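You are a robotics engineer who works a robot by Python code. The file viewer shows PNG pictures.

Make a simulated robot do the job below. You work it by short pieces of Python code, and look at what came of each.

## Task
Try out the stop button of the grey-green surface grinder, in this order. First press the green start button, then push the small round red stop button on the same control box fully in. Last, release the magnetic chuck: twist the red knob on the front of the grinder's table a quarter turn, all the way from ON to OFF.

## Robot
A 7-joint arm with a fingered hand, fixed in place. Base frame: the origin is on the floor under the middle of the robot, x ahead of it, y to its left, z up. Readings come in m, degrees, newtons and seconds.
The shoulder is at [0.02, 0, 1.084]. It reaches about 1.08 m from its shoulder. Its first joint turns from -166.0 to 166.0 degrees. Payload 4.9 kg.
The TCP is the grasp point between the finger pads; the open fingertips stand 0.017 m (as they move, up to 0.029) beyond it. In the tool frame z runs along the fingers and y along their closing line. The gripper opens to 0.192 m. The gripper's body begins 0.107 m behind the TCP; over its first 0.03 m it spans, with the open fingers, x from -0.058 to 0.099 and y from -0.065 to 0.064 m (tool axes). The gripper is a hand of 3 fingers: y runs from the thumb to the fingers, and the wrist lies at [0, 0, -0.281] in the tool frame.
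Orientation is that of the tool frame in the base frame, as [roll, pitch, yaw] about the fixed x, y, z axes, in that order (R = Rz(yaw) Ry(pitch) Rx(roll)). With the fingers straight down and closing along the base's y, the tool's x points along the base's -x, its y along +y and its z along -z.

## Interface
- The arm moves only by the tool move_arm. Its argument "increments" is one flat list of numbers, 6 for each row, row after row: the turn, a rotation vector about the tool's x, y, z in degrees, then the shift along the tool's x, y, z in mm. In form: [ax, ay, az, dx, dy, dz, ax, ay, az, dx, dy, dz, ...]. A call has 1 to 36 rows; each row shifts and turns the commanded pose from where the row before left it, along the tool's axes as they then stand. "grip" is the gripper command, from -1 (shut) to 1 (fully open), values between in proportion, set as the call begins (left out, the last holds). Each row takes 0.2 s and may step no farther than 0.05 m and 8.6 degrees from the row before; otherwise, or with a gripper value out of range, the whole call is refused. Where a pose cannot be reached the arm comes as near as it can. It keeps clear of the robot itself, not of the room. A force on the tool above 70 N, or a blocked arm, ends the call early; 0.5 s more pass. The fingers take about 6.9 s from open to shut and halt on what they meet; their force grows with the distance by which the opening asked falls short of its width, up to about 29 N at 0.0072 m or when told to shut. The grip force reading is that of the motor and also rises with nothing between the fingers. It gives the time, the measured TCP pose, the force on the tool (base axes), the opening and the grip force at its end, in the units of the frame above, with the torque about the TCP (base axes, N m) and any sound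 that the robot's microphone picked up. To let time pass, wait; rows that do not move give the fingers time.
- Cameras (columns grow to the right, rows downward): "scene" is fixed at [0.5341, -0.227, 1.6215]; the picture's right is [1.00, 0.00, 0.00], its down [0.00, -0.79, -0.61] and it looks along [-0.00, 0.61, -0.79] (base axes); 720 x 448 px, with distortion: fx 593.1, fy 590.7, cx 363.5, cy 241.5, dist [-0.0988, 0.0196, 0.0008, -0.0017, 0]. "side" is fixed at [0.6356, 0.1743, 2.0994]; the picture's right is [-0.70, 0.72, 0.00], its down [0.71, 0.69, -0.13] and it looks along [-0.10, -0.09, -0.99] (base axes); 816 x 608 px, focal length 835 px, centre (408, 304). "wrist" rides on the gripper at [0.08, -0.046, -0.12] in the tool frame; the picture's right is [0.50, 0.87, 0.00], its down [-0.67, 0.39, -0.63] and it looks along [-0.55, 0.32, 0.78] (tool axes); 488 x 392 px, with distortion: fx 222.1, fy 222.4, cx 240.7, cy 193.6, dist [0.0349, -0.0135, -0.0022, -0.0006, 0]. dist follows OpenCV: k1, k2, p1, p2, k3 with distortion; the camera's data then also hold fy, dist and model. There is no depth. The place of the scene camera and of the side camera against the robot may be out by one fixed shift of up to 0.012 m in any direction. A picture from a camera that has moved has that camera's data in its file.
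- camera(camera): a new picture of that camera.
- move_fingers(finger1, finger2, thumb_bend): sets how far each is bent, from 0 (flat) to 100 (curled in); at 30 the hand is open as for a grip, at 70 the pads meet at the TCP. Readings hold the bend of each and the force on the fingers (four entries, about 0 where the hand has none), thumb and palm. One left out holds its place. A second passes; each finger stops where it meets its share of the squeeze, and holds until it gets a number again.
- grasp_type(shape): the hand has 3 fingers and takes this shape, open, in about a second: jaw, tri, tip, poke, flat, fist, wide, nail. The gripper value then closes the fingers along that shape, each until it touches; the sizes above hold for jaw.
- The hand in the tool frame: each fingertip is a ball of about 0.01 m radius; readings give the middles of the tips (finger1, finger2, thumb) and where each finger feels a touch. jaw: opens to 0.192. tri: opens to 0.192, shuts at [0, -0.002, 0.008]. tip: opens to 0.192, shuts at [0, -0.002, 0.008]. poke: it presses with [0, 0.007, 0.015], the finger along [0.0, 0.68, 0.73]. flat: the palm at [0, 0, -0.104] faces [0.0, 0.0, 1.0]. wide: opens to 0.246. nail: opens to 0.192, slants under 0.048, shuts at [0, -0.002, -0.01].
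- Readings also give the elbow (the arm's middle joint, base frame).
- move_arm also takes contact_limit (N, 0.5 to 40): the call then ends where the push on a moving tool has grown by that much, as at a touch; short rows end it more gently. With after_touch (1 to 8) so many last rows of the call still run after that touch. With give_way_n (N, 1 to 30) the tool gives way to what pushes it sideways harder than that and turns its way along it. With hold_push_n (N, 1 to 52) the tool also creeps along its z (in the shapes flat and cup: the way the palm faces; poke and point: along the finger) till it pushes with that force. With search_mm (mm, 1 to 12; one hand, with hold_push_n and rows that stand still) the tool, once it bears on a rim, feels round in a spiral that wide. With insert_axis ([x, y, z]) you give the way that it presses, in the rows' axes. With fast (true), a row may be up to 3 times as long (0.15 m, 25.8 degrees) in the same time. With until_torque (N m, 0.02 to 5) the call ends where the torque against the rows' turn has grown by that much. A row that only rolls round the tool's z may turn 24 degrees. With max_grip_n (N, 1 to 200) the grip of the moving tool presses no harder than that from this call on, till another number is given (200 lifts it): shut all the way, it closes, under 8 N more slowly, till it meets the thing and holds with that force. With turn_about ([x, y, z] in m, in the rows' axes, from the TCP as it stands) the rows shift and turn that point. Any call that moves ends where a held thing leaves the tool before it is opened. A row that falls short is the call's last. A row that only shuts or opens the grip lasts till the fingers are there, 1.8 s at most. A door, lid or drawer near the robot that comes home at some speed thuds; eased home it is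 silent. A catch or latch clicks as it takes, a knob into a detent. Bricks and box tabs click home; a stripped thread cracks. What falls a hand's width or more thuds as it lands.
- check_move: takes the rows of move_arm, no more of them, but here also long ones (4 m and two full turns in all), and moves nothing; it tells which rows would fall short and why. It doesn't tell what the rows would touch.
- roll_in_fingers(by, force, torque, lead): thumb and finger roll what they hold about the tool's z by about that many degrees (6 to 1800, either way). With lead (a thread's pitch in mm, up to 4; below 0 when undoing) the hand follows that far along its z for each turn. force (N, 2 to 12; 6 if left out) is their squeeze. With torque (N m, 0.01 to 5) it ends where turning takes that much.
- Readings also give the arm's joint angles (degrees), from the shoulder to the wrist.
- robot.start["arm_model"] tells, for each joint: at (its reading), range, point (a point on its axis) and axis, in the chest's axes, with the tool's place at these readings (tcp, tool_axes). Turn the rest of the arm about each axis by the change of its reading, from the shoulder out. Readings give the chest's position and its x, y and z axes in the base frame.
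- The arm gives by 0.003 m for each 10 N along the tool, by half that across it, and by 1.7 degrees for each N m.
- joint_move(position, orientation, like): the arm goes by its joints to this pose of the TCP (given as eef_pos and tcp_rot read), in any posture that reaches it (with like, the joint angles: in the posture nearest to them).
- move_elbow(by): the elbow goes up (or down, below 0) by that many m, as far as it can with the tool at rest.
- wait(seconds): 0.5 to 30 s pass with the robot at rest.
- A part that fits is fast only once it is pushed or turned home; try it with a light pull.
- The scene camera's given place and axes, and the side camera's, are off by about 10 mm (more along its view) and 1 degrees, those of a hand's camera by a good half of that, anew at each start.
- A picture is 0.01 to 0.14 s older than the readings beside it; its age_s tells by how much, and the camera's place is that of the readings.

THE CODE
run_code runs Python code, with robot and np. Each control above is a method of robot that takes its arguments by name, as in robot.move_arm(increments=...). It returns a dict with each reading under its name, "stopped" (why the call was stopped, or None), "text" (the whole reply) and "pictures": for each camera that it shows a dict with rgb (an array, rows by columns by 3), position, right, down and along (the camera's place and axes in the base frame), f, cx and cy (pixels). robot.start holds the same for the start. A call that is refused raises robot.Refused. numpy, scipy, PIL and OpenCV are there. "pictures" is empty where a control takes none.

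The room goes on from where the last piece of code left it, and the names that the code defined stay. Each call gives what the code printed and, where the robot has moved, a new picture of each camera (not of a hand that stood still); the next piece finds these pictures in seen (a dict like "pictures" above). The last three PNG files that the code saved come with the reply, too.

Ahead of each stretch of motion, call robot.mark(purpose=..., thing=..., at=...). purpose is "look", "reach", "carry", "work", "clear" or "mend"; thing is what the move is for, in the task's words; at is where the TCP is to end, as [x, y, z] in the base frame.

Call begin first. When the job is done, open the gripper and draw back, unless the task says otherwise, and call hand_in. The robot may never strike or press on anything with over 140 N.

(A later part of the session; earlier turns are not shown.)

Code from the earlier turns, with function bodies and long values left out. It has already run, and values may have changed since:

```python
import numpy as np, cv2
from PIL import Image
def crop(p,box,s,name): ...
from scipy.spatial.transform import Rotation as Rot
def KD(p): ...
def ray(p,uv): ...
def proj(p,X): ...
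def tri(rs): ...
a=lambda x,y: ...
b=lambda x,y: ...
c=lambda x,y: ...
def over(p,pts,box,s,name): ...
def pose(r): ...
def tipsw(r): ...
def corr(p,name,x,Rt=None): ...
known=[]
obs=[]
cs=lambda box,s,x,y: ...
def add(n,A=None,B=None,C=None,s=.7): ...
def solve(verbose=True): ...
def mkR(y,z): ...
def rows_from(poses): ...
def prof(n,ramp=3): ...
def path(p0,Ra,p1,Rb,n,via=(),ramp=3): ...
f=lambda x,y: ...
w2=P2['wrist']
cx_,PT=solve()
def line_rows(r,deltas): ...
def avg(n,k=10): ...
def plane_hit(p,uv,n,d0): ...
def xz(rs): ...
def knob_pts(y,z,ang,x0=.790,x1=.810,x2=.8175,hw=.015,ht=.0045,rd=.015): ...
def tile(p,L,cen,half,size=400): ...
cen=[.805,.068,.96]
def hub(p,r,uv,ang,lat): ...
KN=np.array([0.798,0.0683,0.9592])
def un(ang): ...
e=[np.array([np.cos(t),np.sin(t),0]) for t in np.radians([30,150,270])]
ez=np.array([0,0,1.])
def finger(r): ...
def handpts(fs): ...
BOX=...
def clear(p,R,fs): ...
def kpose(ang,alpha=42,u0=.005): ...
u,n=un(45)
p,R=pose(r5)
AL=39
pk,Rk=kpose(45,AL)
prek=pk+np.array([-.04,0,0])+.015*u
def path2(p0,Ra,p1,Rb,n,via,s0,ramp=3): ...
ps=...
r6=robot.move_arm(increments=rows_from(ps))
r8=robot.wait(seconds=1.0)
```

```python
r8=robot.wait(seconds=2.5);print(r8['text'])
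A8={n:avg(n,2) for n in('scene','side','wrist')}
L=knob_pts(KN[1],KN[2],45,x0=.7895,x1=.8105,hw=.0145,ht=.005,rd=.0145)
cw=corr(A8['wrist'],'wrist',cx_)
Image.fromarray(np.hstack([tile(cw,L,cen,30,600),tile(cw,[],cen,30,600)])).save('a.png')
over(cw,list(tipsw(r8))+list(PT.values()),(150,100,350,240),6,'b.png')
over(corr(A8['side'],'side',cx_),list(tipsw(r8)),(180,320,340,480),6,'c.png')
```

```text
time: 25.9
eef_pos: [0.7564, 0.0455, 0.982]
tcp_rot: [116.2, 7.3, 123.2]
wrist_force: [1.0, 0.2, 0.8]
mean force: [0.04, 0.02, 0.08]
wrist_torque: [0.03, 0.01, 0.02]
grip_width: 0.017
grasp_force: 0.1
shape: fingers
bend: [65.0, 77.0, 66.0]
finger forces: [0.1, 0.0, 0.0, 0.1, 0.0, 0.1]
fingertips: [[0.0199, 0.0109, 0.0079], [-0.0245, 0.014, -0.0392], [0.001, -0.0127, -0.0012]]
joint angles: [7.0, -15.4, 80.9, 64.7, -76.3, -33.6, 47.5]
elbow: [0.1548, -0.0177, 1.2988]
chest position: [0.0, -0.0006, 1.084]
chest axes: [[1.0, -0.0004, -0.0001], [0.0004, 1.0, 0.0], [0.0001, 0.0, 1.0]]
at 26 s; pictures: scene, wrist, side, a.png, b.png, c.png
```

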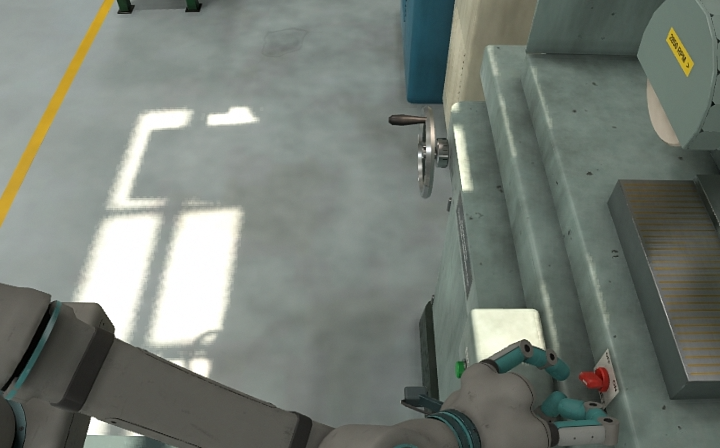

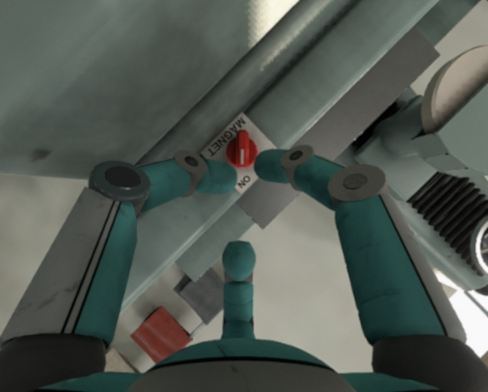

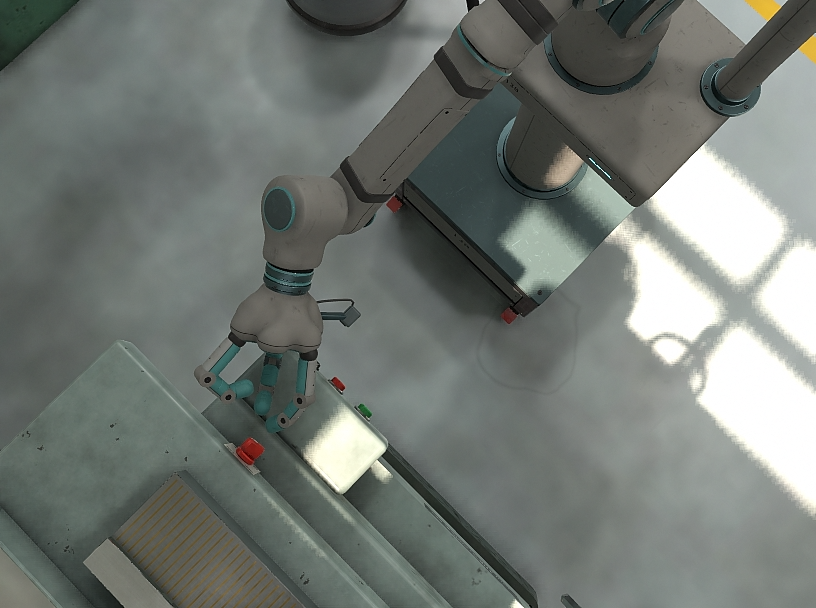

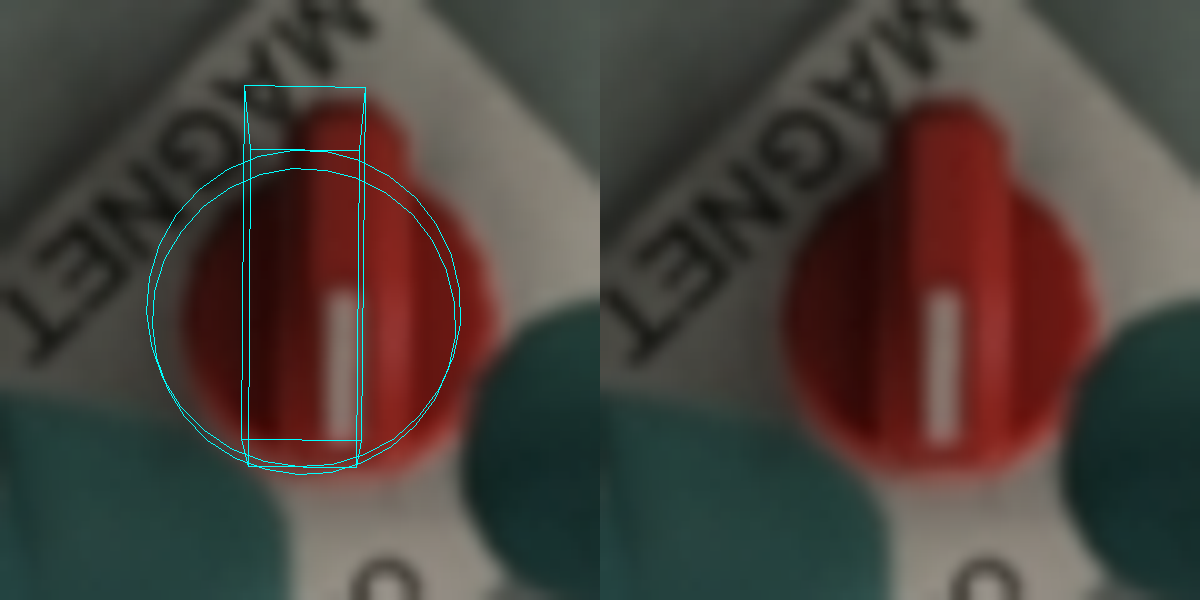

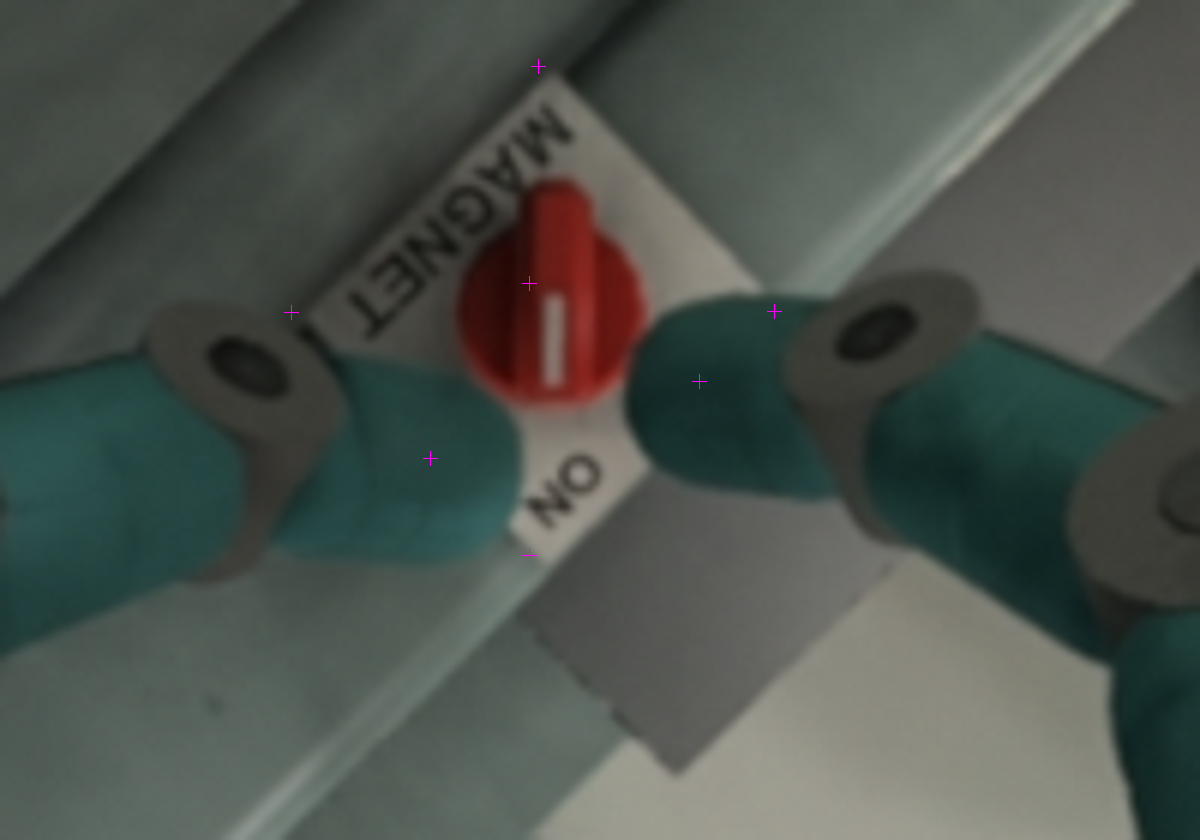

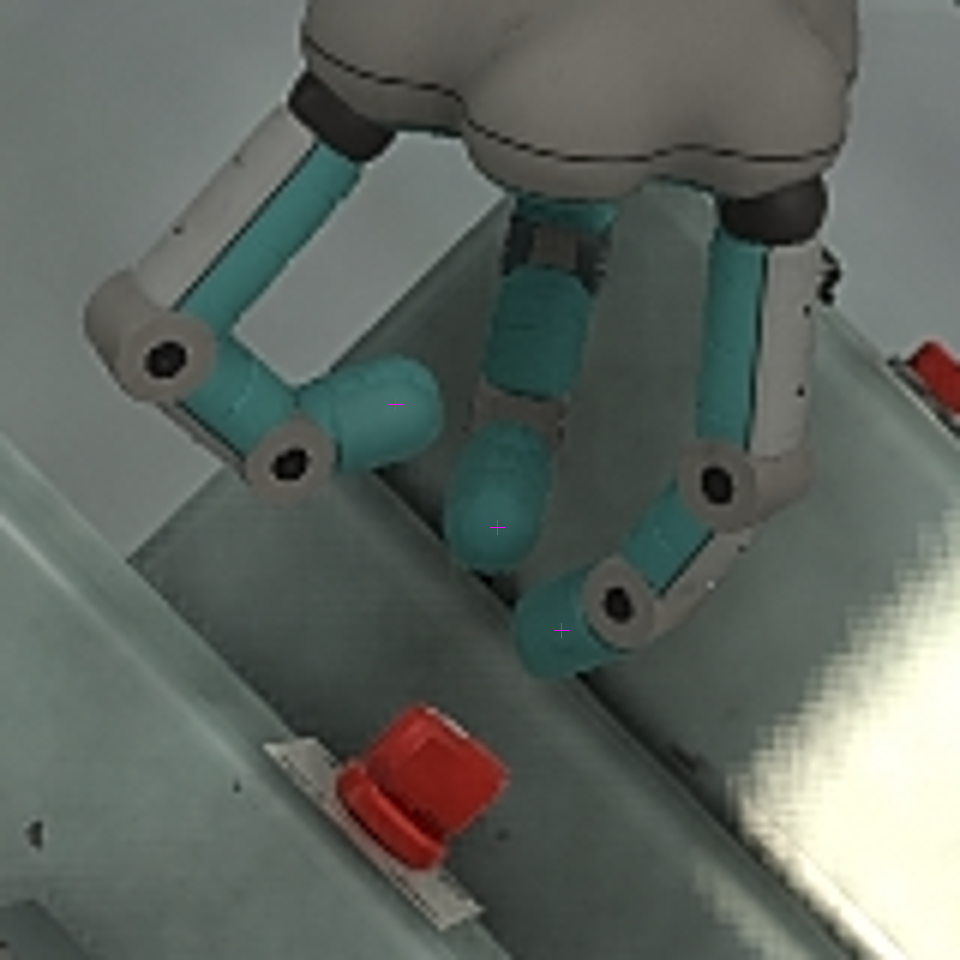

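```python
r9=robot.wait(seconds=1.0);print(r9['text'])
f=lambda x,y:cs((150,100),6,x,y)
print('f1 DIP',hub(cw,r8,f(875,333),30,-.0083),'PIP',hub(cw,r8,(354,182),30,-.009))
print('th DIP',hub(cw,r8,f(249,368),270,.0083),'PIP',hub(cw,r8,(122,177),270,.011))
cs8=corr(A8['side'],'side',cx_)
print('side f1 DIP',hub(cs8,r8,cs((180,320),6,618,603),30,.0083),'PIP',hub(cs8,r8,cs((180,320),6,717,485),30,.009))
w8=A8['wrist'];t8=tipsw(r8)
for n_,uv,s in [('ktip',(555,292),.5),('pBL',(555,73),.5),('pTR',(548,568),.5),('pBR',(304,314),.8)]: obs.append(('wrist',w8,n_,f(*uv),s))
known.append(('wrist',w8,t8[0],f(718,393),2));known.append(('wrist',w8,t8[2],f(425,463),2))
cx2,PT2=solve()
```

```text
time: 26.9
eef_pos: [0.7564, 0.0455, 0.982]
tcp_rot: [116.2, 7.3, 123.2]
wrist_force: [0.2, 0.4, 0.1]
mean force: [-0.44, -0.05, 0.08]
wrist_torque: [-0.02, 0.0, 0.01]
grip_width: 0.017
grasp_force: 0.1
shape: fingers
bend: [65.0, 77.0, 66.0]
finger forces: [0.0, 0.0, 0.0, 0.0, 0.0, 0.1]
fingertips: [[0.0199, 0.0109, 0.0079], [-0.0245, 0.014, -0.0392], [0.001, -0.0127, -0.0012]]
joint angles: [7.0, -15.4, 80.9, 64.7, -76.3, -33.6, 47.5]
elbow: [0.1548, -0.0177, 1.2988]
chest position: [0.0, -0.0006, 1.084]
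chest axes: [[1.0, -0.0004, -0.0001], [0.0004, 1.0, 0.0], [0.0001, 0.0, 1.0]]
f1 DIP [ 0.0428 -0.0106] PIP [ 0.0605 -0.0487]
th DIP [ 0.0351 -0.0116] PIP [ 0.0589 -0.0481]
side f1 DIP [ 0.0405 -0.0101] PIP [ 0.0585 -0.0472]
cost 36.29773564419068 148
scene [-0.0051 -0.0003  0.0058] [-0.295  -0.1193  0.1235]
side [ 0.0117 -0.0002  0.0054] [-0.1047  0.2942 -0.6156]
wrist [ 0.0002  0.0001 -0.0027] [-0.5946  0.5344 -0.6104]
bB [0.7639 0.1967 0.9154] [0.0014 0.0012 0.0021]
bF [0.6731 0.1958 0.9154] [0.0013 0.0012 0.0021]
black [0.6617 0.0374 0.8499] [0.0009 0.0007 0.001 ]
green [0.6572 0.1368 0.8503] [0.0008 0.0006 0.0007]
ktip [0.7896 0.0693 0.9619] [0.001  0.0005 0.0006]
pBL [0.817  0.0975 0.9342] [0.001  0.0005 0.0007]
pBR [0.8173 0.0424 0.9339] [0.001  0.0006 0.0008]
pTL [0.8172 0.0974 0.9882] [0.0009 0.0006 0.0007]
pTR [0.817  0.0421 0.9893] [0.001  0.0006 0.0006]
red [0.657  0.0812 0.8504] [0.0008 0.0007 0.0007]
[ 1.1  0.3 -0.6  0.2  0.3  0.1  0.5 -0.4 -0.1  0.8 -3.1 -0.2  0.2  0.
  2.5 -0.5 -0.3 -1.2 -0.2 -0.1 -0.9  1.8  0.1  0.3  0.5  0.2 -0.6  0.6
 -0.8  0.5  1.3 -0.2  0.5  0.3 -0.2 -1.3 -0.9  1.2 -0.   1.   0.8 -0.3
  1.4 -0.3 -1.4 -0.5  1.1  0.   1.  -0.   0.2 -1.3  0.2 -1.   0.7 -0.2
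  0.2 -0.4  0.1 -0.  -0.4  0.6 -0.5  0.1  0.5 -0.3  0.  -0.2 -0.  -0.1
  0.3  0.  -0.3 -0.6 -0.4 -0.1  0.5  0.6 -0.3  0.4  0.1  0.3 -0.8 -0.
 -0.3  1.1 -0.7 -0.5 -0.5 -0.4 -0.7  0.2 -0.  -0.2  0.1 -0.8  0.8 -1.
 -0.1  1.4 -0.4  0.3 -0.8  0.6  0.1  0.6  0.6 -0.3  0.1 -0.2 -0.   0.6
  1.8 -0.1  0.2  0.3  0.3  0.5 -1.1  0.1 -0.7  0.2 -0.2 -1.3  0.4  0.4
 -0.1 -1.1  0.4  0. ]
at 27 s; pictures: scene, wrist, side
```

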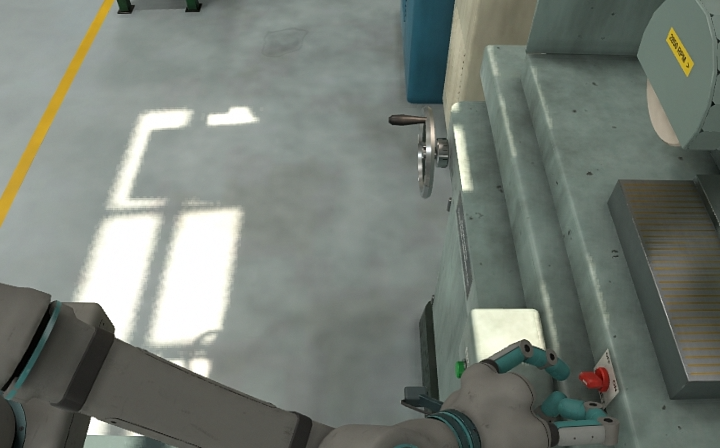

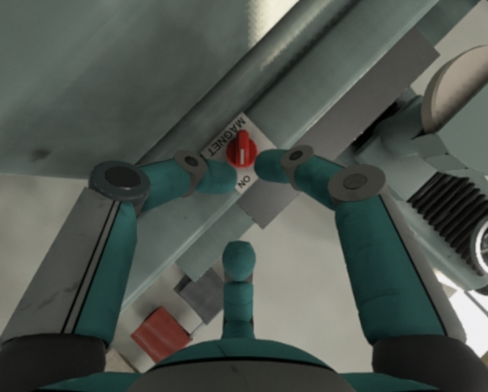

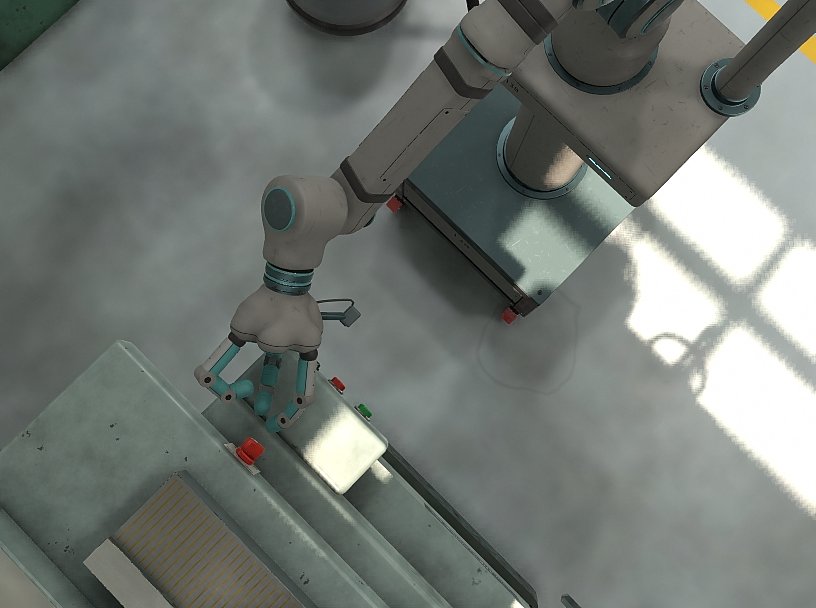

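```python
cx_,PT=cx2,PT2
print('saddle',[plane_hit(corr(w2,'wrist',cx_),cs((210,130),6,672,625),[1,0,0],x) for x in(.77,.78)])
cw=corr(w8,'wrist',cx_)
print('disc centre',plane_hit(cw,f(552,312),[1,0,0],.8115),'white',plane_hit(cw,f(555,292),[1,0,0],.789),plane_hit(cw,f(553,387),[1,0,0],.789))
print('wing sides',plane_hit(cw,f(517,280),[1,0,0],.793),plane_hit(cw,f(595,280),[1,0,0],.793),'end',plane_hit(cw,f(556,178),[1,0,0],.792))
print('junction',plane_hit(cw,f(615,35),[1,0,0],.822))
print('f1 DIP',hub(cw,r8,f(875,333),30,-.0083),'PIP',hub(cw,r8,(354,182),30,-.009))
print('th DIP',hub(cw,r8,f(249,368),270,.0083),'PIP',hub(cw,r8,(122,177),270,.011))
KN=np.array([.798,.0694,.9617])
BOX['saddle']=([.768,-.03,.8],[1.1,.8,.9322]);BOX['table']=([.817,-.2,.93],[1.1,.75,.994]);BOX['box']=([.669,-.025,.76],[.77,.2,.919])
def finger(k):
    if k=='curl': return [(.05,-.113),(.085,-.058),(.053,-.031),(.028,-.039)]
    w,r=k
    if w=='f': d=r-.0227;return [(.05,-.113),(.0595+.38*d,-.048-.08*d),(.0415+.75*d,-.0103-.06*d),(r,.008)]
    d=r-.0127;return [(.05,-.113),(.059+.38*d,-.048-.08*d),(.0355+.75*d,-.0116-.04*d),(r,-.0012+.1*d)]
ex=np.array([1.,0,0]);u,n=un(45);HT=.0053+.0102
th=np.array(r9['fingertips'][2])
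def grasp(v):
    R=Rot.from_rotvec(np.radians(v[:3])).as_matrix()@Rk
    p=np.array([v[3],KN[1],KN[2]])+v[4]*u-HT*n-R@th
    r1_=(HT-(p+R@(.008*ez)-KN)@n)/((R@e[0])@n)
    t=p+R@(r1_*e[0]+.008*ez)
    return p,R,r1_,t[0],(t-KN)@u
def turned(p,R,deg):
    Q=Rot.from_rotvec(-np.radians(deg)*ex).as_matrix();return KN+Q@(p-KN),Q@R
def clr(p,R,fs):
    H=handpts(fs);X=p+np.array([h[0] for h in H])@R.T;rad=np.array([h[1] for h in H])
    return np.array([(np.linalg.norm(np.maximum(np.maximum(lo-X,X-hi),0),axis=1)-rad).min() for lo,hi in BOX.values()])*1000
from scipy.optimize import minimize
for dmin,umax in[(0,8),(3,8.5),(5,9)]:
    def cons(w):
        v=np.r_[w[:3],w[3]/1000+.79,w[4]/1000];p,R,r1_,x1,u1=grasp(v)
        c_=[clr(*turned(p,R,d),[('f',r1_),'curl',('t',.0127)])[:3]-w[5] for d in(0,95)]
        return np.r_[np.concatenate(c_),(x1-.7955)*1000,(.799-x1)*1000,w[4]-u1*1000-dmin,(r1_-.014)*1000]
    o=minimize(lambda w:-w[5]+.004*np.sum(w[:3]**2),[0,0,0,6,8,0],constraints={'type':'ineq','fun':cons},bounds=[(-30,30)]*3+[(5.5,9),(0,umax),(-5,20)],method='SLSQP')
    v=np.r_[o.x[:3],o.x[3]/1000+.79,o.x[4]/1000];p_,R_,r1_,x1,u1=grasp(v)
    print(dmin,o.x,'r1',r1_,x1,u1,'z',R_[:,2])
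    for d in(0,90,95): print('  ',clear(*turned(p_,R_,d),[('f',r1_),'curl',('t',.0127)]))
```

```text
saddle [array([0.77  , 0.0635, 0.9313]), array([0.78  , 0.0585, 0.9321])]
disc centre [0.8115 0.0703 0.9615] white [0.789  0.0696 0.9623] [0.789  0.0601 0.9715]
wing sides [0.793  0.0675 0.9568] [0.793  0.0754 0.9646] end [0.792  0.0813 0.9506]
junction [0.822  0.1103 0.9357]
f1 DIP [ 0.0431 -0.0091] PIP [ 0.0613 -0.048 ]
th DIP [ 0.0365 -0.0113] PIP [ 0.0609 -0.0482]
0 [-0.3316  8.808  13.4067  5.6894  8.     -0.0156] r1 0.023604106549446228 0.7954999999989859 -0.002096367205251313 z [ 0.5767  0.6015 -0.5528]
   {'box': (12.2, 'f2l0'), 'saddle': (-0.0, 'f2l1'), 'table': (-0.0, 'f1l2'), 'btn': (106.0, 'f2l0')}
   {'box': (16.2, 'f0l1'), 'saddle': (2.3, 'f0l1'), 'table': (5.4, 'f1l2'), 'btn': (106.5, 'f0l0')}
   {'box': (14.0, 'f0l1'), 'saddle': (-0.0, 'f0l1'), 'table': (1.6, 'f1l2'), 'btn': (102.9, 'f0l0')}
3 [-0.2754  8.7796 13.3409  5.6545  8.5     0.3172] r1 0.02359274903228149 0.7955000000033131 -0.0015641946431205129 z [ 0.5776  0.6013 -0.552 ]
   {'box': (12.5, 'f2l0'), 'saddle': (0.3, 'f2l1'), 'table': (0.3, 'f1l2'), 'btn': (106.2, 'f2l0')}
   {'box': (16.6, 'f0l1'), 'saddle': (2.6, 'f0l1'), 'table': (5.8, 'f1l2'), 'btn': (106.7, 'f0l0')}
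   {'box': (14.3, 'f0l1'), 'saddle': (0.3, 'f0l1'), 'table': (2.0, 'f1l2'), 'btn': (103.1, 'f0l0')}
5 [-0.2189  8.7522 13.2756  5.6196  9.      0.6503] r1 0.02358142954874987 0.7954999999984373 -0.0010319206068645829 z [ 0.5786  0.6012 -0.5512]
   {'box': (12.8, 'f2l0'), 'saddle': (0.7, 'f2l1'), 'table': (0.7, 'f1l2'), 'btn': (106.4, 'f2l0')}
   {'box': (17.0, 'f0l1'), 'saddle': (3.0, 'f0l1'), 'table': (6.2, 'f1l2'), 'btn': (107.0, 'f0l0')}
   {'box': (14.7, 'f0l1'), 'saddle': (0.7, 'f0l1'), 'table': (2.4, 'f1l2'), 'btn': (103.4, 'f0l0')}
at 27 s; pictures: none, as the robot has not moved
```

```python
def handpts(fs):
    P=[]
    for i,f_ in enumerate(fs):
        J=[r*e[i]+z*ez for r,z in finger(f_)]
        for k_,rad in enumerate([.0125,.0105,.0102]):
            for s in np.linspace(0,1,6): P.append((J[k_]*(1-s)+J[k_+1]*s,rad,f'f{i}l{k_}'))
    for t in np.linspace(0,2*np.pi,12,endpoint=False):
        for z in(-.107,-.165): P.append((np.array([.066*np.cos(t),.066*np.sin(t),z]),0,'body'))
    P.append((np.array([.085,-.049,-.127]),.024,'cam'))
    return P
def thumbtip(rt): return np.array([.001,-rt,-.0012+.1*(rt-.0127)])
def grasp(v,rt):
    R=Rot.from_rotvec(np.radians(v[:3])).as_matrix()@Rk
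    p=np.array([v[3]/1000+.79,KN[1],KN[2]])+v[4]/1000*u-HT*n-R@thumbtip(rt)
    r1_=(HT-(p+R@(.008*ez)-KN)@n)/((R@e[0])@n)
    t=p+R@(r1_*e[0]+.008*ez)
    return p,R,r1_,t[0],(t-KN)@u
SOL={}
for rt in(.0127,.018,.023):
  for deg,umax,u1min,u1max in[(0,10.5,-2,11),(0,10.5,3,11),(94,8,0,8)]:
    def cons(w):
        p,R,r1_,x1,u1=grasp(w,rt)
        c_=clr(*turned(p,R,deg),[('f',r1_),'curl',('t',rt)])[:3]-w[5]
        return np.r_[c_,(x1-.7935)*1000,(.7985-x1)*1000,u1*1000-u1min,u1max-u1*1000,(r1_-.010)*1000]
    o=minimize(lambda w:-w[5]+.004*np.sum(w[:3]**2),[0,0,0,6,8,0],constraints={'type':'ineq','fun':cons},bounds=[(-40,40)]*3+[(3.5,8.5),(0,umax),(-5,20)],method='SLSQP')
    p_,R_,r1_,x1,u1=grasp(o.x,rt);SOL[rt,deg,u1min]=o.x
    print(rt,deg,o.x.round(1),'r1 %.4f x1 %.4f u1 %.4f'%(r1_,x1,u1),'z',turned(p_,R_,deg)[1][:,2],clear(*turned(p_,R_,deg),[('f',r1_),'curl',('t',rt)]))
```

```text
0.0127 0 [-3.2 11.9  3.5  3.5 10.5  4. ] r1 0.0249 x1 0.7985 u1 -0.0020 z [ 0.6393  0.4579 -0.6178] {'box': (18.1, 'f2l1'), 'saddle': (4.0, 'f2l1'), 'table': (4.0, 'f1l2'), 'btn': (103.2, 'f2l0')}
0.0127 0 [ 4.5  8.5  3.6  3.5 10.5  1. ] r1 0.0232 x1 0.7985 u1 0.0030 z [ 0.6752  0.5282 -0.5149] {'box': (11.1, 'f2l0'), 'saddle': (1.0, 'f2l1'), 'table': (1.0, 'f1l2'), 'btn': (96.9, 'f2l0')}
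0.0127 94 [17.5  4.1 14.3  3.5  7.9 12.6] r1 0.0218 x1 0.7935 u1 0.0080 z [ 0.601  -0.362  -0.7126] {'box': (25.9, 'f0l1'), 'saddle': (12.6, 'f0l1'), 'table': (12.6, 'f2l2'), 'btn': (116.2, 'f0l0')}
0.018 0 [-8.9 14.5 11.1  3.5 10.5  7.7] r1 0.0203 x1 0.7985 u1 -0.0020 z [ 0.5419  0.4855 -0.686 ] {'box': (22.1, 'f2l1'), 'saddle': (7.7, 'f2l1'), 'table': (7.7, 'f1l2'), 'btn': (115.6, 'f2l0')}
0.018 0 [-1.2 12.3 12.8  3.5 10.5  4.9] r1 0.0185 x1 0.7985 u1 0.0030 z [ 0.549   0.5831 -0.5988] {'box': (19.3, 'f2l1'), 'saddle': (4.9, 'f2l1'), 'table': (4.9, 'f1l2'), 'btn': (110.5, 'f2l0')}
0.018 94 [15.4 -1.3 18.2  3.5  4.9 12.5] r1 0.0171 x1 0.7935 u1 0.0080 z [ 0.5903 -0.3174 -0.7422] {'box': (25.7, 'f0l1'), 'saddle': (12.5, 'f0l1'), 'table': (12.5, 'f2l2'), 'btn': (114.0, 'f0l0')}
0.023 0 [-16.2   8.6  17.4   3.5  10.5   9.6] r1 0.0148 x1 0.7972 u1 -0.0020 z [ 0.547   0.4887 -0.6796] {'box': (24.9, 'f2l1'), 'saddle': (9.6, 'f2l1'), 'table': (9.6, 'f0l2'), 'btn': (121.0, 'cam')}
0.023 0 [-8.2  8.3 17.9  3.5 10.5  7.1] r1 0.0130 x1 0.7985 u1 0.0030 z [ 0.5378  0.5767 -0.6149] {'box': (22.5, 'f2l1'), 'saddle': (7.1, 'f2l1'), 'table': (8.3, 'f0l2'), 'btn': (118.7, 'f2l0')}
0.023 94 [16.8 -8.  18.2  3.5  0.  12. ] r1 0.0126 x1 0.7940 u1 0.0080 z [ 0.6254 -0.2186 -0.749 ] {'box': (25.2, 'f0l1'), 'saddle': (12.0, 'f0l1'), 'table': (12.0, 'f1l2'), 'btn': (110.6, 'f0l0')}
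at 27 s; pictures: none, as the robot has not moved
```

```python
r10=robot.move_fingers(thumb_bend=60);print(r10['text'])
A10={'wrist':avg('wrist',2)}
cw=corr(A10['wrist'],'wrist',cx_)
over(cw,list(tipsw(r10))+list(PT.values()),(80,100,400,260),4,'b.png')
```

```text
time: 27.7
eef_pos: [0.7564, 0.0455, 0.982]
tcp_rot: [116.2, 7.3, 123.2]
wrist_force: [0.3, -0.3, 0.3]
mean force: [0.04, 0.19, -0.03]
wrist_torque: [0.01, 0.0, -0.02]
grip_width: 0.0262
grasp_force: 0.0
shape: fingers
bend: [65.0, 77.0, 61.0]
finger forces: [0.0, 0.0, 0.0, 0.0, 0.1, 0.0]
fingertips: [[0.0199, 0.0109, 0.0079], [-0.0245, 0.014, -0.0392], [-0.0004, -0.0234, -0.0028]]
joint angles: [7.0, -15.4, 80.9, 64.7, -76.3, -33.6, 47.5]
elbow: [0.1548, -0.0177, 1.2988]
chest position: [0.0, -0.0006, 1.084]
chest axes: [[1.0, -0.0004, -0.0001], [0.0004, 1.0, 0.0], [0.0001, 0.0, 1.0]]
at 28 s; pictures: scene, wrist, side, b.png
```

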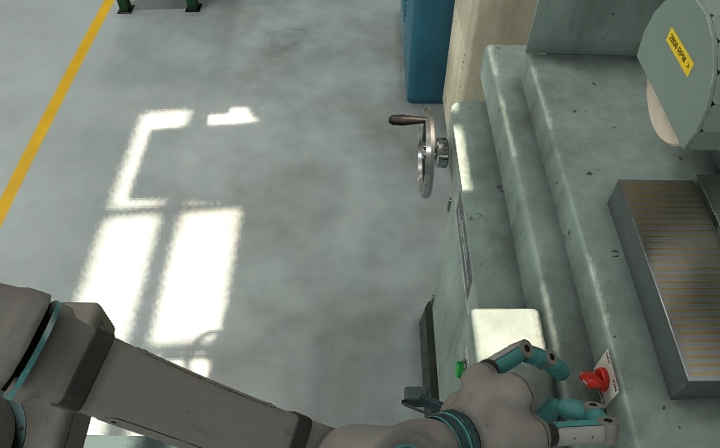

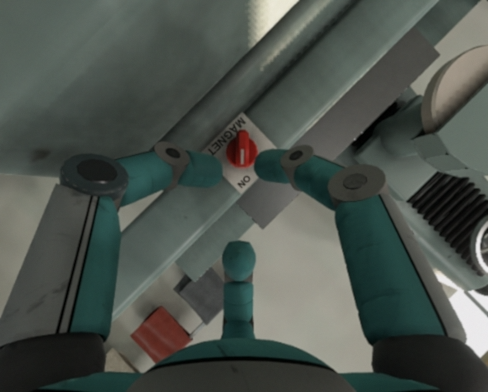

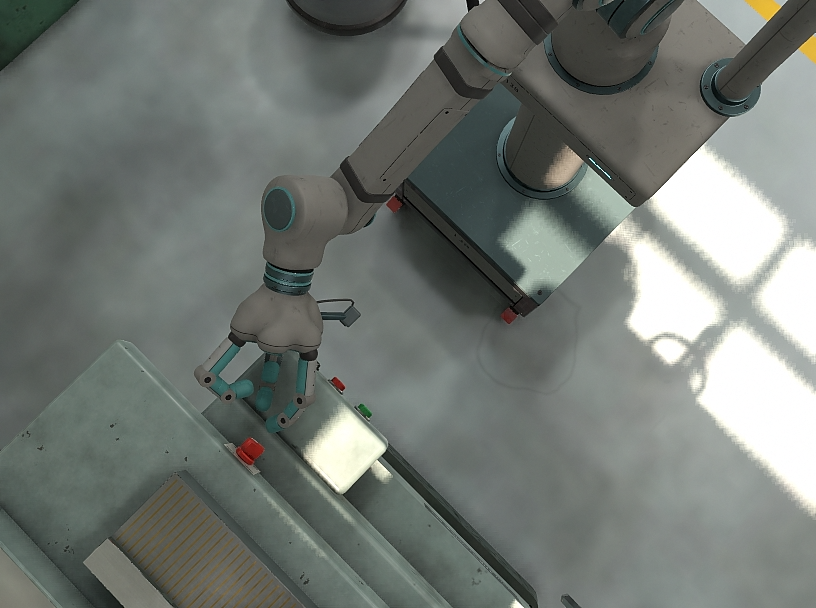

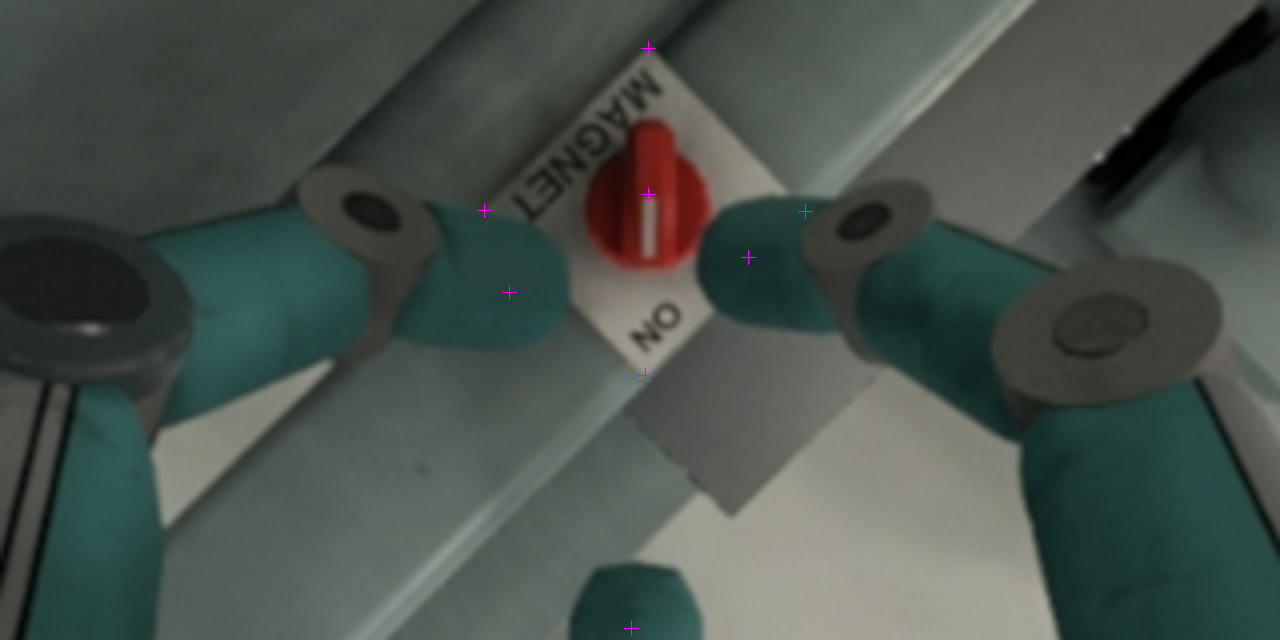

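```python
g=lambda x,y:cs((80,100),4,x,y)
D1=hub(cw,r10,g(373,212),270,.0083);Pp1=hub(cw,r10,g(65,280),270,.011);print(D1,Pp1)
D0=np.array([.0365,-.0113]);Pp0=np.array([.0609,-.0482])
def thumbtip(rt): return np.array([0,-rt,-.0012-.15*(rt-.0127)])
def finger(k):
    if k=='curl': return [(.05,-.113),(.085,-.058),(.053,-.031),(.028,-.039)]
    w,r=k
    if w=='f': d=r-.0227;return [(.05,-.113),(.060+.7*d,-.048-.1*d),(.042+.95*d,-.010+.05*d),(r,.008)]
    s=(r-.0127)/.0107;return [(.05,-.113),tuple(Pp0+s*(Pp1-Pp0)),tuple(D0+s*(D1-D0)),(r,thumbtip(r)[2])]
RT=.0205
def parts(w):
    A_=grasp(w[:5],RT);B_=grasp(w[5:10],RT);return A_,B_
def cons(w):
    (p,R,ra,xa,ua),(q,Q,rb,xb,ub)=parts(w)
    ca=clr(p,R,[('f',.0227),'curl',('t',.0234)])[:3]-w[10]
    cb=clr(*turned(q,Q,94),[('f',rb+.003),'curl',('t',RT)])[:3]-w[10]
    return np.r_[ca,cb,(np.array([xa,xb])-.794)*1000,(.7985-np.array([xa,xb]))*1000,ua*1000+2,w[9]-ub*1000-3,(ra-.012)*1000,(rb-.012)*1000]
def cost(w):
    (p,R,ra,xa,ua),(q,Q,rb,xb,ub)=parts(w)
    slip=((w[4]+ua*1000)-(w[9]+ub*1000))**2+((w[3]+xa*1000)-(w[8]+xb*1000))**2
    return -w[10]+.003*np.sum(w[:3]**2)+.02*np.sum((w[:3]-w[5:8])**2)+.5*slip
o=minimize(cost,[-8,10,12,4,10,0,5,12,4,8,0],constraints={'type':'ineq','fun':cons},bounds=([(-40,40)]*3+[(4,8.5),(0,9.5)])*2+[(-5,20)],method='SLSQP')
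W=o.x;print(W.round(1));(pa,Ra,ra,xa,ua),(pb,Rb,rb,xb,ub)=parts(W);print(ra,xa,ua,rb,xb,ub)
def tw(deg):
    s=min(1,deg/90);p,R,*_=grasp(W[:5]*(1-s)+W[5:10]*s,RT);return turned(p,R,deg)
print(clear(pa,Ra,[('f',.0227),'curl',('t',.0234)]))
for d in(0,20,45,70,90,96): print(d,tw(d)[1][:,2],clear(*tw(d),[('f',ra),'curl',('t',RT)]))
p,R=pose(r10)
print(robot.check_move(increments=rows_from([(p,R),(pa,Ra)]+[tw(d) for d in np.linspace(0,98,15)[1:]]))['text'])
```

```text
[ 0.0474 -0.0118] [ 0.0699 -0.0499]
[-4.8  6.  15.2  4.   9.5 -0.4  3.4 15.1  4.   8.1 -2. ]
0.014988803355412784 0.7984999999881748 0.000641580563123962 0.014112066543634958 0.7984999999969896 0.002153946750584152
{'box': (12.0, 'f2l0'), 'saddle': (-2.0, 'f2l1'), 'table': (9.2, 'f1l2'), 'btn': (106.1, 'f2l0')}
0 [ 0.5865  0.5853 -0.5599] {'box': (13.8, 'f2l0'), 'saddle': (0.3, 'f2l1'), 'table': (8.3, 'f0l2'), 'btn': (107.6, 'f2l0')}
20 [ 0.5912  0.3726 -0.7153] {'box': (27.6, 'f2l1'), 'saddle': (12.6, 'f2l1'), 'table': (8.4, 'f0l2'), 'btn': (120.6, 'cam')}
45 [ 0.597   0.0571 -0.8002] {'box': (41.1, 'f0l2'), 'saddle': (20.6, 'f0l2'), 'table': (8.5, 'f0l2'), 'btn': (130.3, 'cam')}
70 [ 0.6026 -0.2643 -0.753 ] {'box': (29.1, 'f0l1'), 'saddle': (14.0, 'f0l2'), 'table': (8.6, 'f0l2'), 'btn': (120.7, 'f0l0')}
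90 [ 0.607  -0.49   -0.6256] {'box': (19.0, 'f0l1'), 'saddle': (5.0, 'f0l1'), 'table': (1.4, 'f1l2'), 'btn': (105.9, 'f0l0')}
96 [ 0.607  -0.5527 -0.571 ] {'box': (16.2, 'f0l1'), 'saddle': (2.1, 'f0l1'), 'table': (-4.0, 'f1l2'), 'btn': (101.5, 'f0l0')}
would fall short: row 8, 9, 10, 11, 12, 13, 14, 15 (row 8: joint 5 at its end (1 is at the shoulder); short by 0.002 m and 6.0 degrees; another posture of the arm reaches the last pose)
fingertips at the last pose, as now bent (base frame): [[0.794, 0.083, 0.944], [0.799, 0.12, 0.996], [0.793, 0.064, 0.981]]
at 28 s; pictures: scene, wrist, side
```

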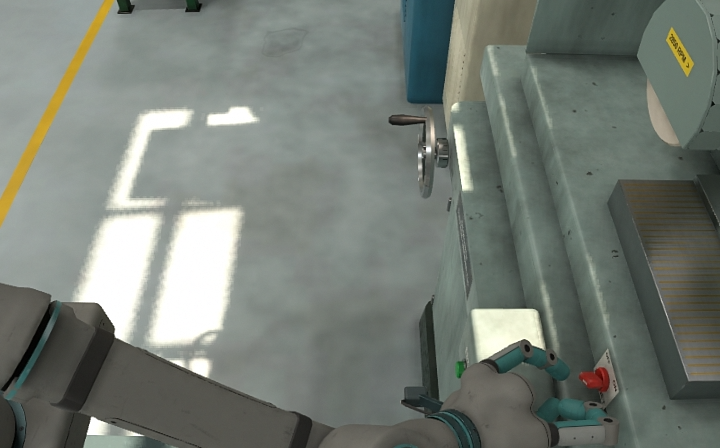

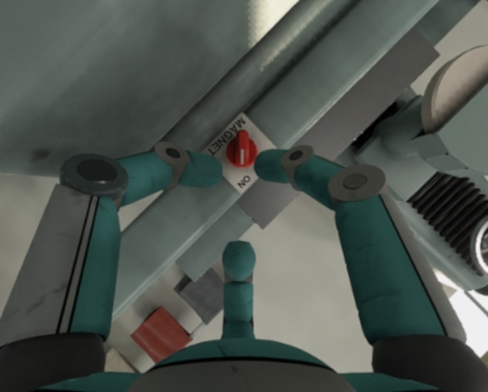

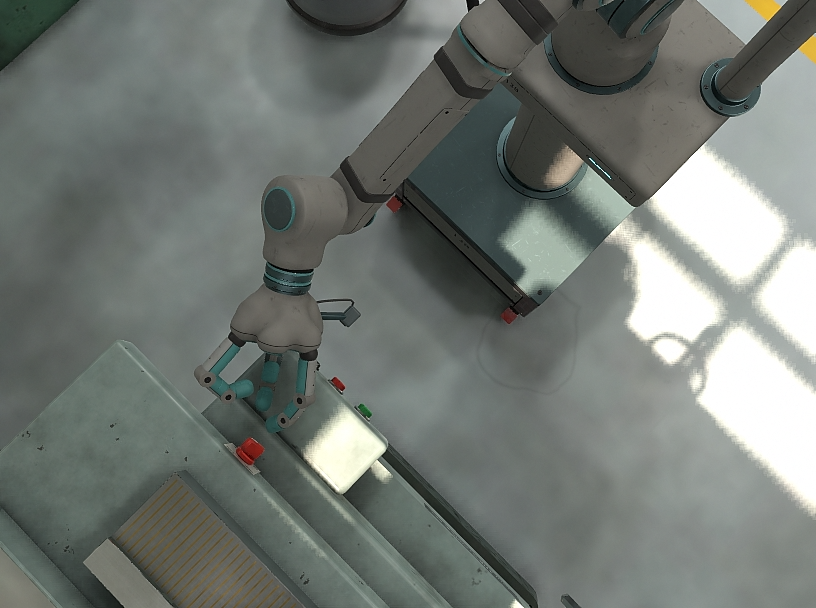

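```python
from scipy.spatial.transform import Slerp
RT=.022
def mid(w,deg):
    (p,R,ra,*_),(q,Q,rb,*_)=parts(w);s=deg/90
    Q=turned(q,Q,90)[1]
    Rm=R@Rot.from_rotvec(Rot.from_matrix(R.T@Q).as_rotvec()*s).as_matrix()
    uu,nn=un(45-deg);s=min(s,1)
    t=np.array([.79+(w[3]*(1-s)+w[8]*s)/1000,KN[1],KN[2]])+(w[4]*(1-s)+w[9]*s)/1000*uu-HT*nn
    pm=t-Rm@thumbtip(RT)
    r1_=(HT-(pm+Rm@(.008*ez)-KN)@nn)/((Rm@e[0])@nn);t1_=pm+Rm@(r1_*e[0]+.008*ez)
    return pm,Rm,r1_,t1_[0],(t1_-KN)@uu
RES={}
for u1min,pit in[(-2,40),(-5,40),(-5,43),(-8,40)]:
    def cons(w):
        out=[]
        p,R,ra,xa,ua=mid(w,0);out+=list(clr(p,R,[('f',.0227),'curl',('t',.0234)])[:3]-w[10])+[ua*1000-u1min,(.8-(p+R@(.0227*e[0]+.008*ez))[0])*1000]
        p,R,rb,xb,ub=mid(w,96);out+=list(clr(p,R,[('f',rb+.004),'curl',('t',RT)])[:3]-w[10])+[w[9]-ub*1000-2]
        for d in(0,45,90):
            p,R,r_,x_,u_=mid(w,d);out+=[(x_-.7935)*1000,(.799-x_)*1000,(r_-.011)*1000,pit+np.degrees(np.arcsin(R[2,2]))]
        return np.array(out)
    def cost(w):
        (p,R,ra,xa,ua),(q,Q,rb,xb,ub)=parts(w)
        slip=((w[4]+ua*1000)-(w[9]+ub*1000))**2+((w[3]+xa*1000)-(w[8]+xb*1000))**2
        return -w[10]+.001*np.sum(w[:3]**2)+.002*np.sum((w[:3]-w[5:8])**2)+.1*slip
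    o=minimize(cost,[-15,8,8,4,10,5,0,8,4,8,0],constraints={'type':'ineq','fun':cons},bounds=[(-40,40)]*3+[(3.5,8.5),(0,10.5)]+[(-40,40)]*3+[(3.5,8.5),(6,10.5)]+[(-5,6)],method='SLSQP')
    w=o.x;RES[u1min,pit]=w;print(u1min,pit,w.round(1))
    for d in(0,45,90,96):
        pm,Rm,r_,x_,u_=mid(w,d);print('  ',d,Rm[:,2],'r %.4f x %.4f u %.4f'%(r_,x_,u_),clr(pm,Rm,[('f',r_),'curl',('t',RT)]).round(1))
    print('   hand turn',np.degrees(Rot.from_matrix(mid(w,90)[1]@mid(w,0)[1].T).as_rotvec()))
    print('  ',robot.check_move(increments=rows_from([pose(r10)]+[mid(w,d)[:2] for d in np.linspace(0,100,16)]))['text'].split('\n')[0])
```

```text
-2 40 [-15.3  -5.8   6.6   3.5  10.5  -1.4 -15.9  10.6   5.3   6.   -0.1]
   0 [ 0.7745  0.4106 -0.4811] r 0.0149 x 0.7990 u -0.0020 [12.6  1.   7.8 78.2]
   45 [ 0.7592  0.102  -0.6428] r 0.0125 x 0.7979 u 0.0008 [35.2 20.1  8.9 95.5]
   90 [ 0.7775 -0.2407 -0.581 ] r 0.0113 x 0.7972 u 0.0032 [18.2  4.9  9.6 95.9]
   96 [ 0.7822 -0.2808 -0.5562] r 0.0112 x 0.7971 u 0.0037 [16.4  3.2  7.5 93.2]
   hand turn [-75.6552  -2.0325  11.0521]
   every row is in reach
-5 40 [-19.9 -10.    8.1   3.5  10.5  -6.5 -22.8  15.9   6.5   6.    0.6]
   0 [ 0.796   0.4    -0.4542] r 0.0161 x 0.7965 u -0.0050 [13.1  1.7 10.3 67.8]
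   45 [ 0.7545  0.1327 -0.6428] r 0.0133 x 0.7949 u -0.0020 [31.1 17.3 11.8 95.6]
   90 [ 0.756  -0.1965 -0.6244] r 0.0120 x 0.7935 u 0.0000 [17.4  4.3 10.3 94.3]
   96 [ 0.7596 -0.237  -0.6056] r 0.0119 x 0.7932 u 0.0005 [16.3  3.2 10.3 92.5]
   hand turn [-76.3728   0.547   16.067 ]
   every row is in reach
-5 43 [-19.2  -6.9   9.9   3.5  10.5  -6.2 -20.5  17.4   6.4   6.    1.1]
   0 [ 0.7594  0.4188 -0.4979] r 0.0161 x 0.7965 u -0.0050 [15.3  2.1 10.3 76.6]
   45 [ 0.7214  0.1201 -0.682 ] r 0.0133 x 0.7948 u -0.0020 [ 32.4  17.3  11.9 103.3]
   90 [ 0.7317 -0.2304 -0.6416] r 0.0120 x 0.7935 u 0.0000 [18.   4.9  7.8 96. ]
   96 [ 0.7367 -0.2724 -0.619 ] r 0.0119 x 0.7933 u 0.0005 [16.8  3.6  7.9 93.8]
   hand turn [-76.2005  -0.3485  16.2815]
   every row is in reach
-8 40 [-21.9 -12.1   8.1   4.7  10.5  -8.  -23.5  18.    8.    6.    0.9]
   0 [ 0.8122  0.3877 -0.4359] r 0.0169 x 0.7968 u -0.0065 [13.1  1.9 10.  62.2]
   45 [ 0.7549  0.13   -0.6428] r 0.0139 x 0.7953 u -0.0032 [29.5 16.1 10.5 95.9]
   90 [ 0.7381 -0.205  -0.6428] r 0.0126 x 0.7935 u -0.0012 [17.3  4.2  8.8 95.3]
   96 [ 0.7396 -0.2474 -0.626 ] r 0.0125 x 0.7931 u -0.0007 [16.4  3.3  8.8 93.7]
   hand turn [-76.3687   3.8403  16.3449]
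   every row is in reach
at 28 s; pictures: scene, wrist, side
```

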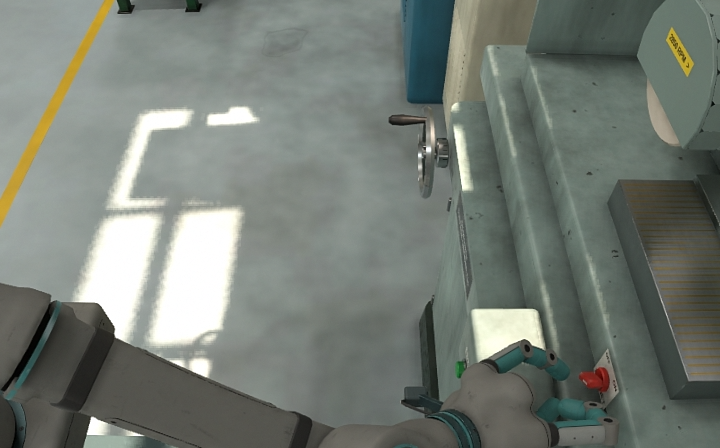

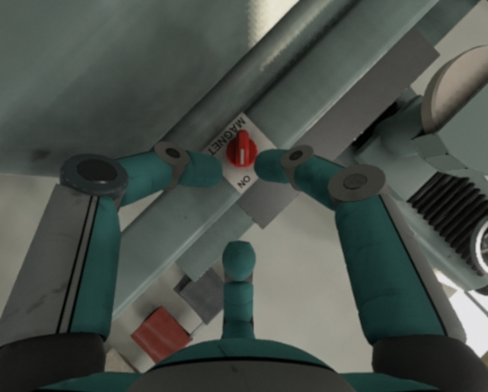

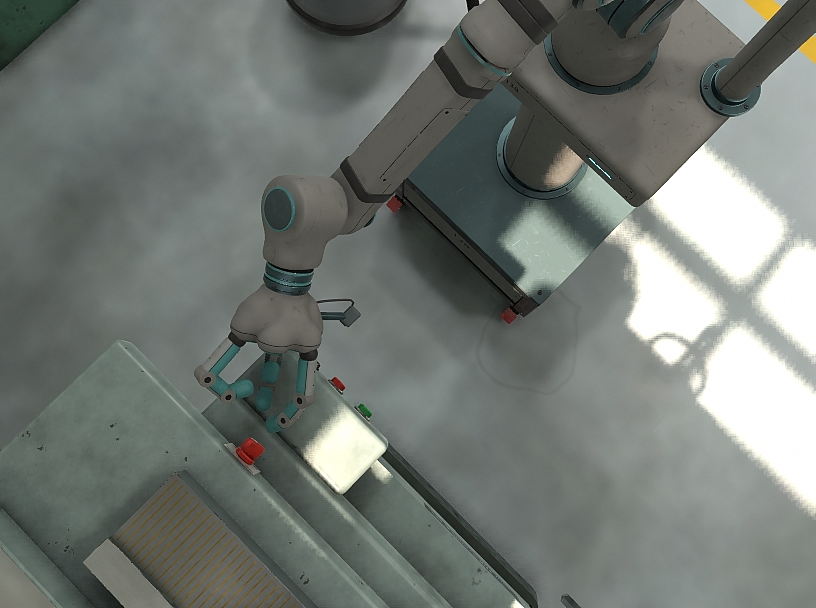

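```python
RT=.0215;u1min=-3.5;pit=42
o=minimize(cost,[-17,-6,8,5,12,-1,-16,10,5,7,0],constraints={'type':'ineq','fun':cons},bounds=[(-40,40)]*3+[(4.7,8.5),(0,12.5)]+[(-40,40)]*3+[(5,8.5),(7.5,10.5)]+[(-5,6)],method='SLSQP')
W=o.x;print(W.round(1))
for d in(0,10,20,45,70,90,96,102):
    pm,Rm,r_,x_,u_=mid(W,d);print('  ',d,pm,Rm[:,2],'r %.4f x %.4f u %.4f'%(r_,x_,u_),clr(pm,Rm,[('f',r_),'curl',('t',RT)]).round(1))
pa,Ra=mid(W,0)[:2];p,R=pose(r10)
def wing(X,deg=0):
    uu,nn=un(45-deg);X=np.atleast_2d(X);return np.c_[X[:,0],(X-KN)@uu,(X-KN)@nn]
def wingdist(X,deg=0):
    q=np.abs(wing(X,deg)-[.80,0,0])-[.011,.0145,.0053];return np.linalg.norm(np.maximum(q,0),axis=1)-.0102
N=11;base=path(p,R,pa,Ra,N,via=[pa+np.array([-.012,0,0])+.005*u],ramp=2.5);rv=Rot.from_matrix(R.T@Ra).as_rotvec()
psA=[(q,R@Rot.from_rotvec(rv*min(1,s/.8)).as_matrix()) for (q,_),s in zip(base,prof(N,2.5))]
ft=np.array(r10['fingertips'])
for q,Q in psA: print(q,(wingdist(q+ft@Q.T)*1000).round(1),clr(q,Q,[('f',.0227),'curl',('t',.0234)]).round(1))
print(wing(pa+ft@Ra.T), 'thumb DIP',pa+Ra@(D1[0]*e[2]+D1[1]*ez))
print(robot.check_move(increments=rows_from(psA+[mid(W,d)[:2] for d in np.linspace(0,102,19)[1:]]))['text'])
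```

```text
[-19.4  -7.6   9.2   4.7  12.5  -4.7 -20.9  16.6   7.5   7.5   2.1]
   0 [0.7993 0.0647 0.9744] [ 0.7706  0.4105 -0.4874] r 0.0169 x 0.7974 u -0.0035 [16.1  3.5  9.4 75.3]
   10 [0.7991 0.0671 0.9751] [ 0.7587  0.3596 -0.5431] r 0.0161 x 0.7970 u -0.0027 [25.1  9.4  9.8 80.7]
   20 [0.7989 0.0695 0.9753] [ 0.7486  0.3008 -0.5909] r 0.0154 x 0.7967 u -0.0019 [32.1 15.5 10.1 86.5]
   45 [0.7981 0.0753 0.9742] [ 0.732   0.1282 -0.6691] r 0.0139 x 0.7958 u -0.0002 [ 34.   19.1  10.7 102.3]
   70 [0.7972 0.08   0.9708] [ 0.7296 -0.0615 -0.6811] r 0.0130 x 0.7949 u 0.0012 [ 25.5  12.3   9.9 106.1]
   90 [0.7966 0.0823 0.9669] [ 0.7383 -0.2085 -0.6415] r 0.0125 x 0.7945 u 0.0021 [19.4  6.2  8.7 97.7]
   96 [0.7962 0.083  0.9658] [ 0.7426 -0.2496 -0.6215] r 0.0125 x 0.7942 u 0.0026 [18.1  4.9  7.8 95.5]
   102 [0.7959 0.0836 0.9647] [ 0.7477 -0.2887 -0.598 ] r 0.0124 x 0.7940 u 0.0031 [16.8  3.6  8.5 93.5]
[0.7564 0.0455 0.982 ] [25.7 67.8 36.2] [10.1 25.2 49.8 75.6]
[0.7583 0.0465 0.9817] [24.1 66.  34.1] [10.2 23.5 48.3 76.4]
[0.7628 0.0487 0.9811] [20.5 61.7 29.1] [10.4 19.3 45.  78.6]
[0.7691 0.0518 0.9802] [15.8 56.  22.4] [10.9 13.4 39.8 82.3]
[0.7748 0.0546 0.9794] [11.8 50.9 16.3] [11.6  7.8 34.6 86.6]
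[0.7801 0.057  0.9785] [ 8.4 46.5 11. ] [12.5  3.9 29.9 89.4]
[0.7849 0.0592 0.9776] [ 5.9 42.9  6.8] [13.6  2.5 25.6 85.2]
[0.7893 0.061  0.9768] [ 4.1 39.9  3.8] [14.8  2.8 21.7 81.5]
[0.7931 0.0625 0.976 ] [ 2.9 37.6  2.3] [16.2  3.4 18.3 78.3]
[0.7965 0.0638 0.9752] [ 3.  35.7  2. ] [15.8  2.8 15.  76.6]
[0.7985 0.0645 0.9746] [ 3.1 34.7  1.9] [15.3  2.3 13.  75.7]
[0.7993 0.0647 0.9744] [ 3.1 34.4  1.9] [15.   2.1 12.2 75.3]
[[ 0.7943 -0.0073  0.0186]
 [ 0.7862  0.057   0.0185]
 [ 0.7945  0.0129 -0.0174]] thumb DIP [0.7844 0.0289 0.9448]
every row is in reach
fingertips at the last pose, as now bent (base frame): [[0.788, 0.081, 0.944], [0.78, 0.12, 0.994], [0.799, 0.066, 0.981]]
at 28 s; pictures: scene, wrist, side
```

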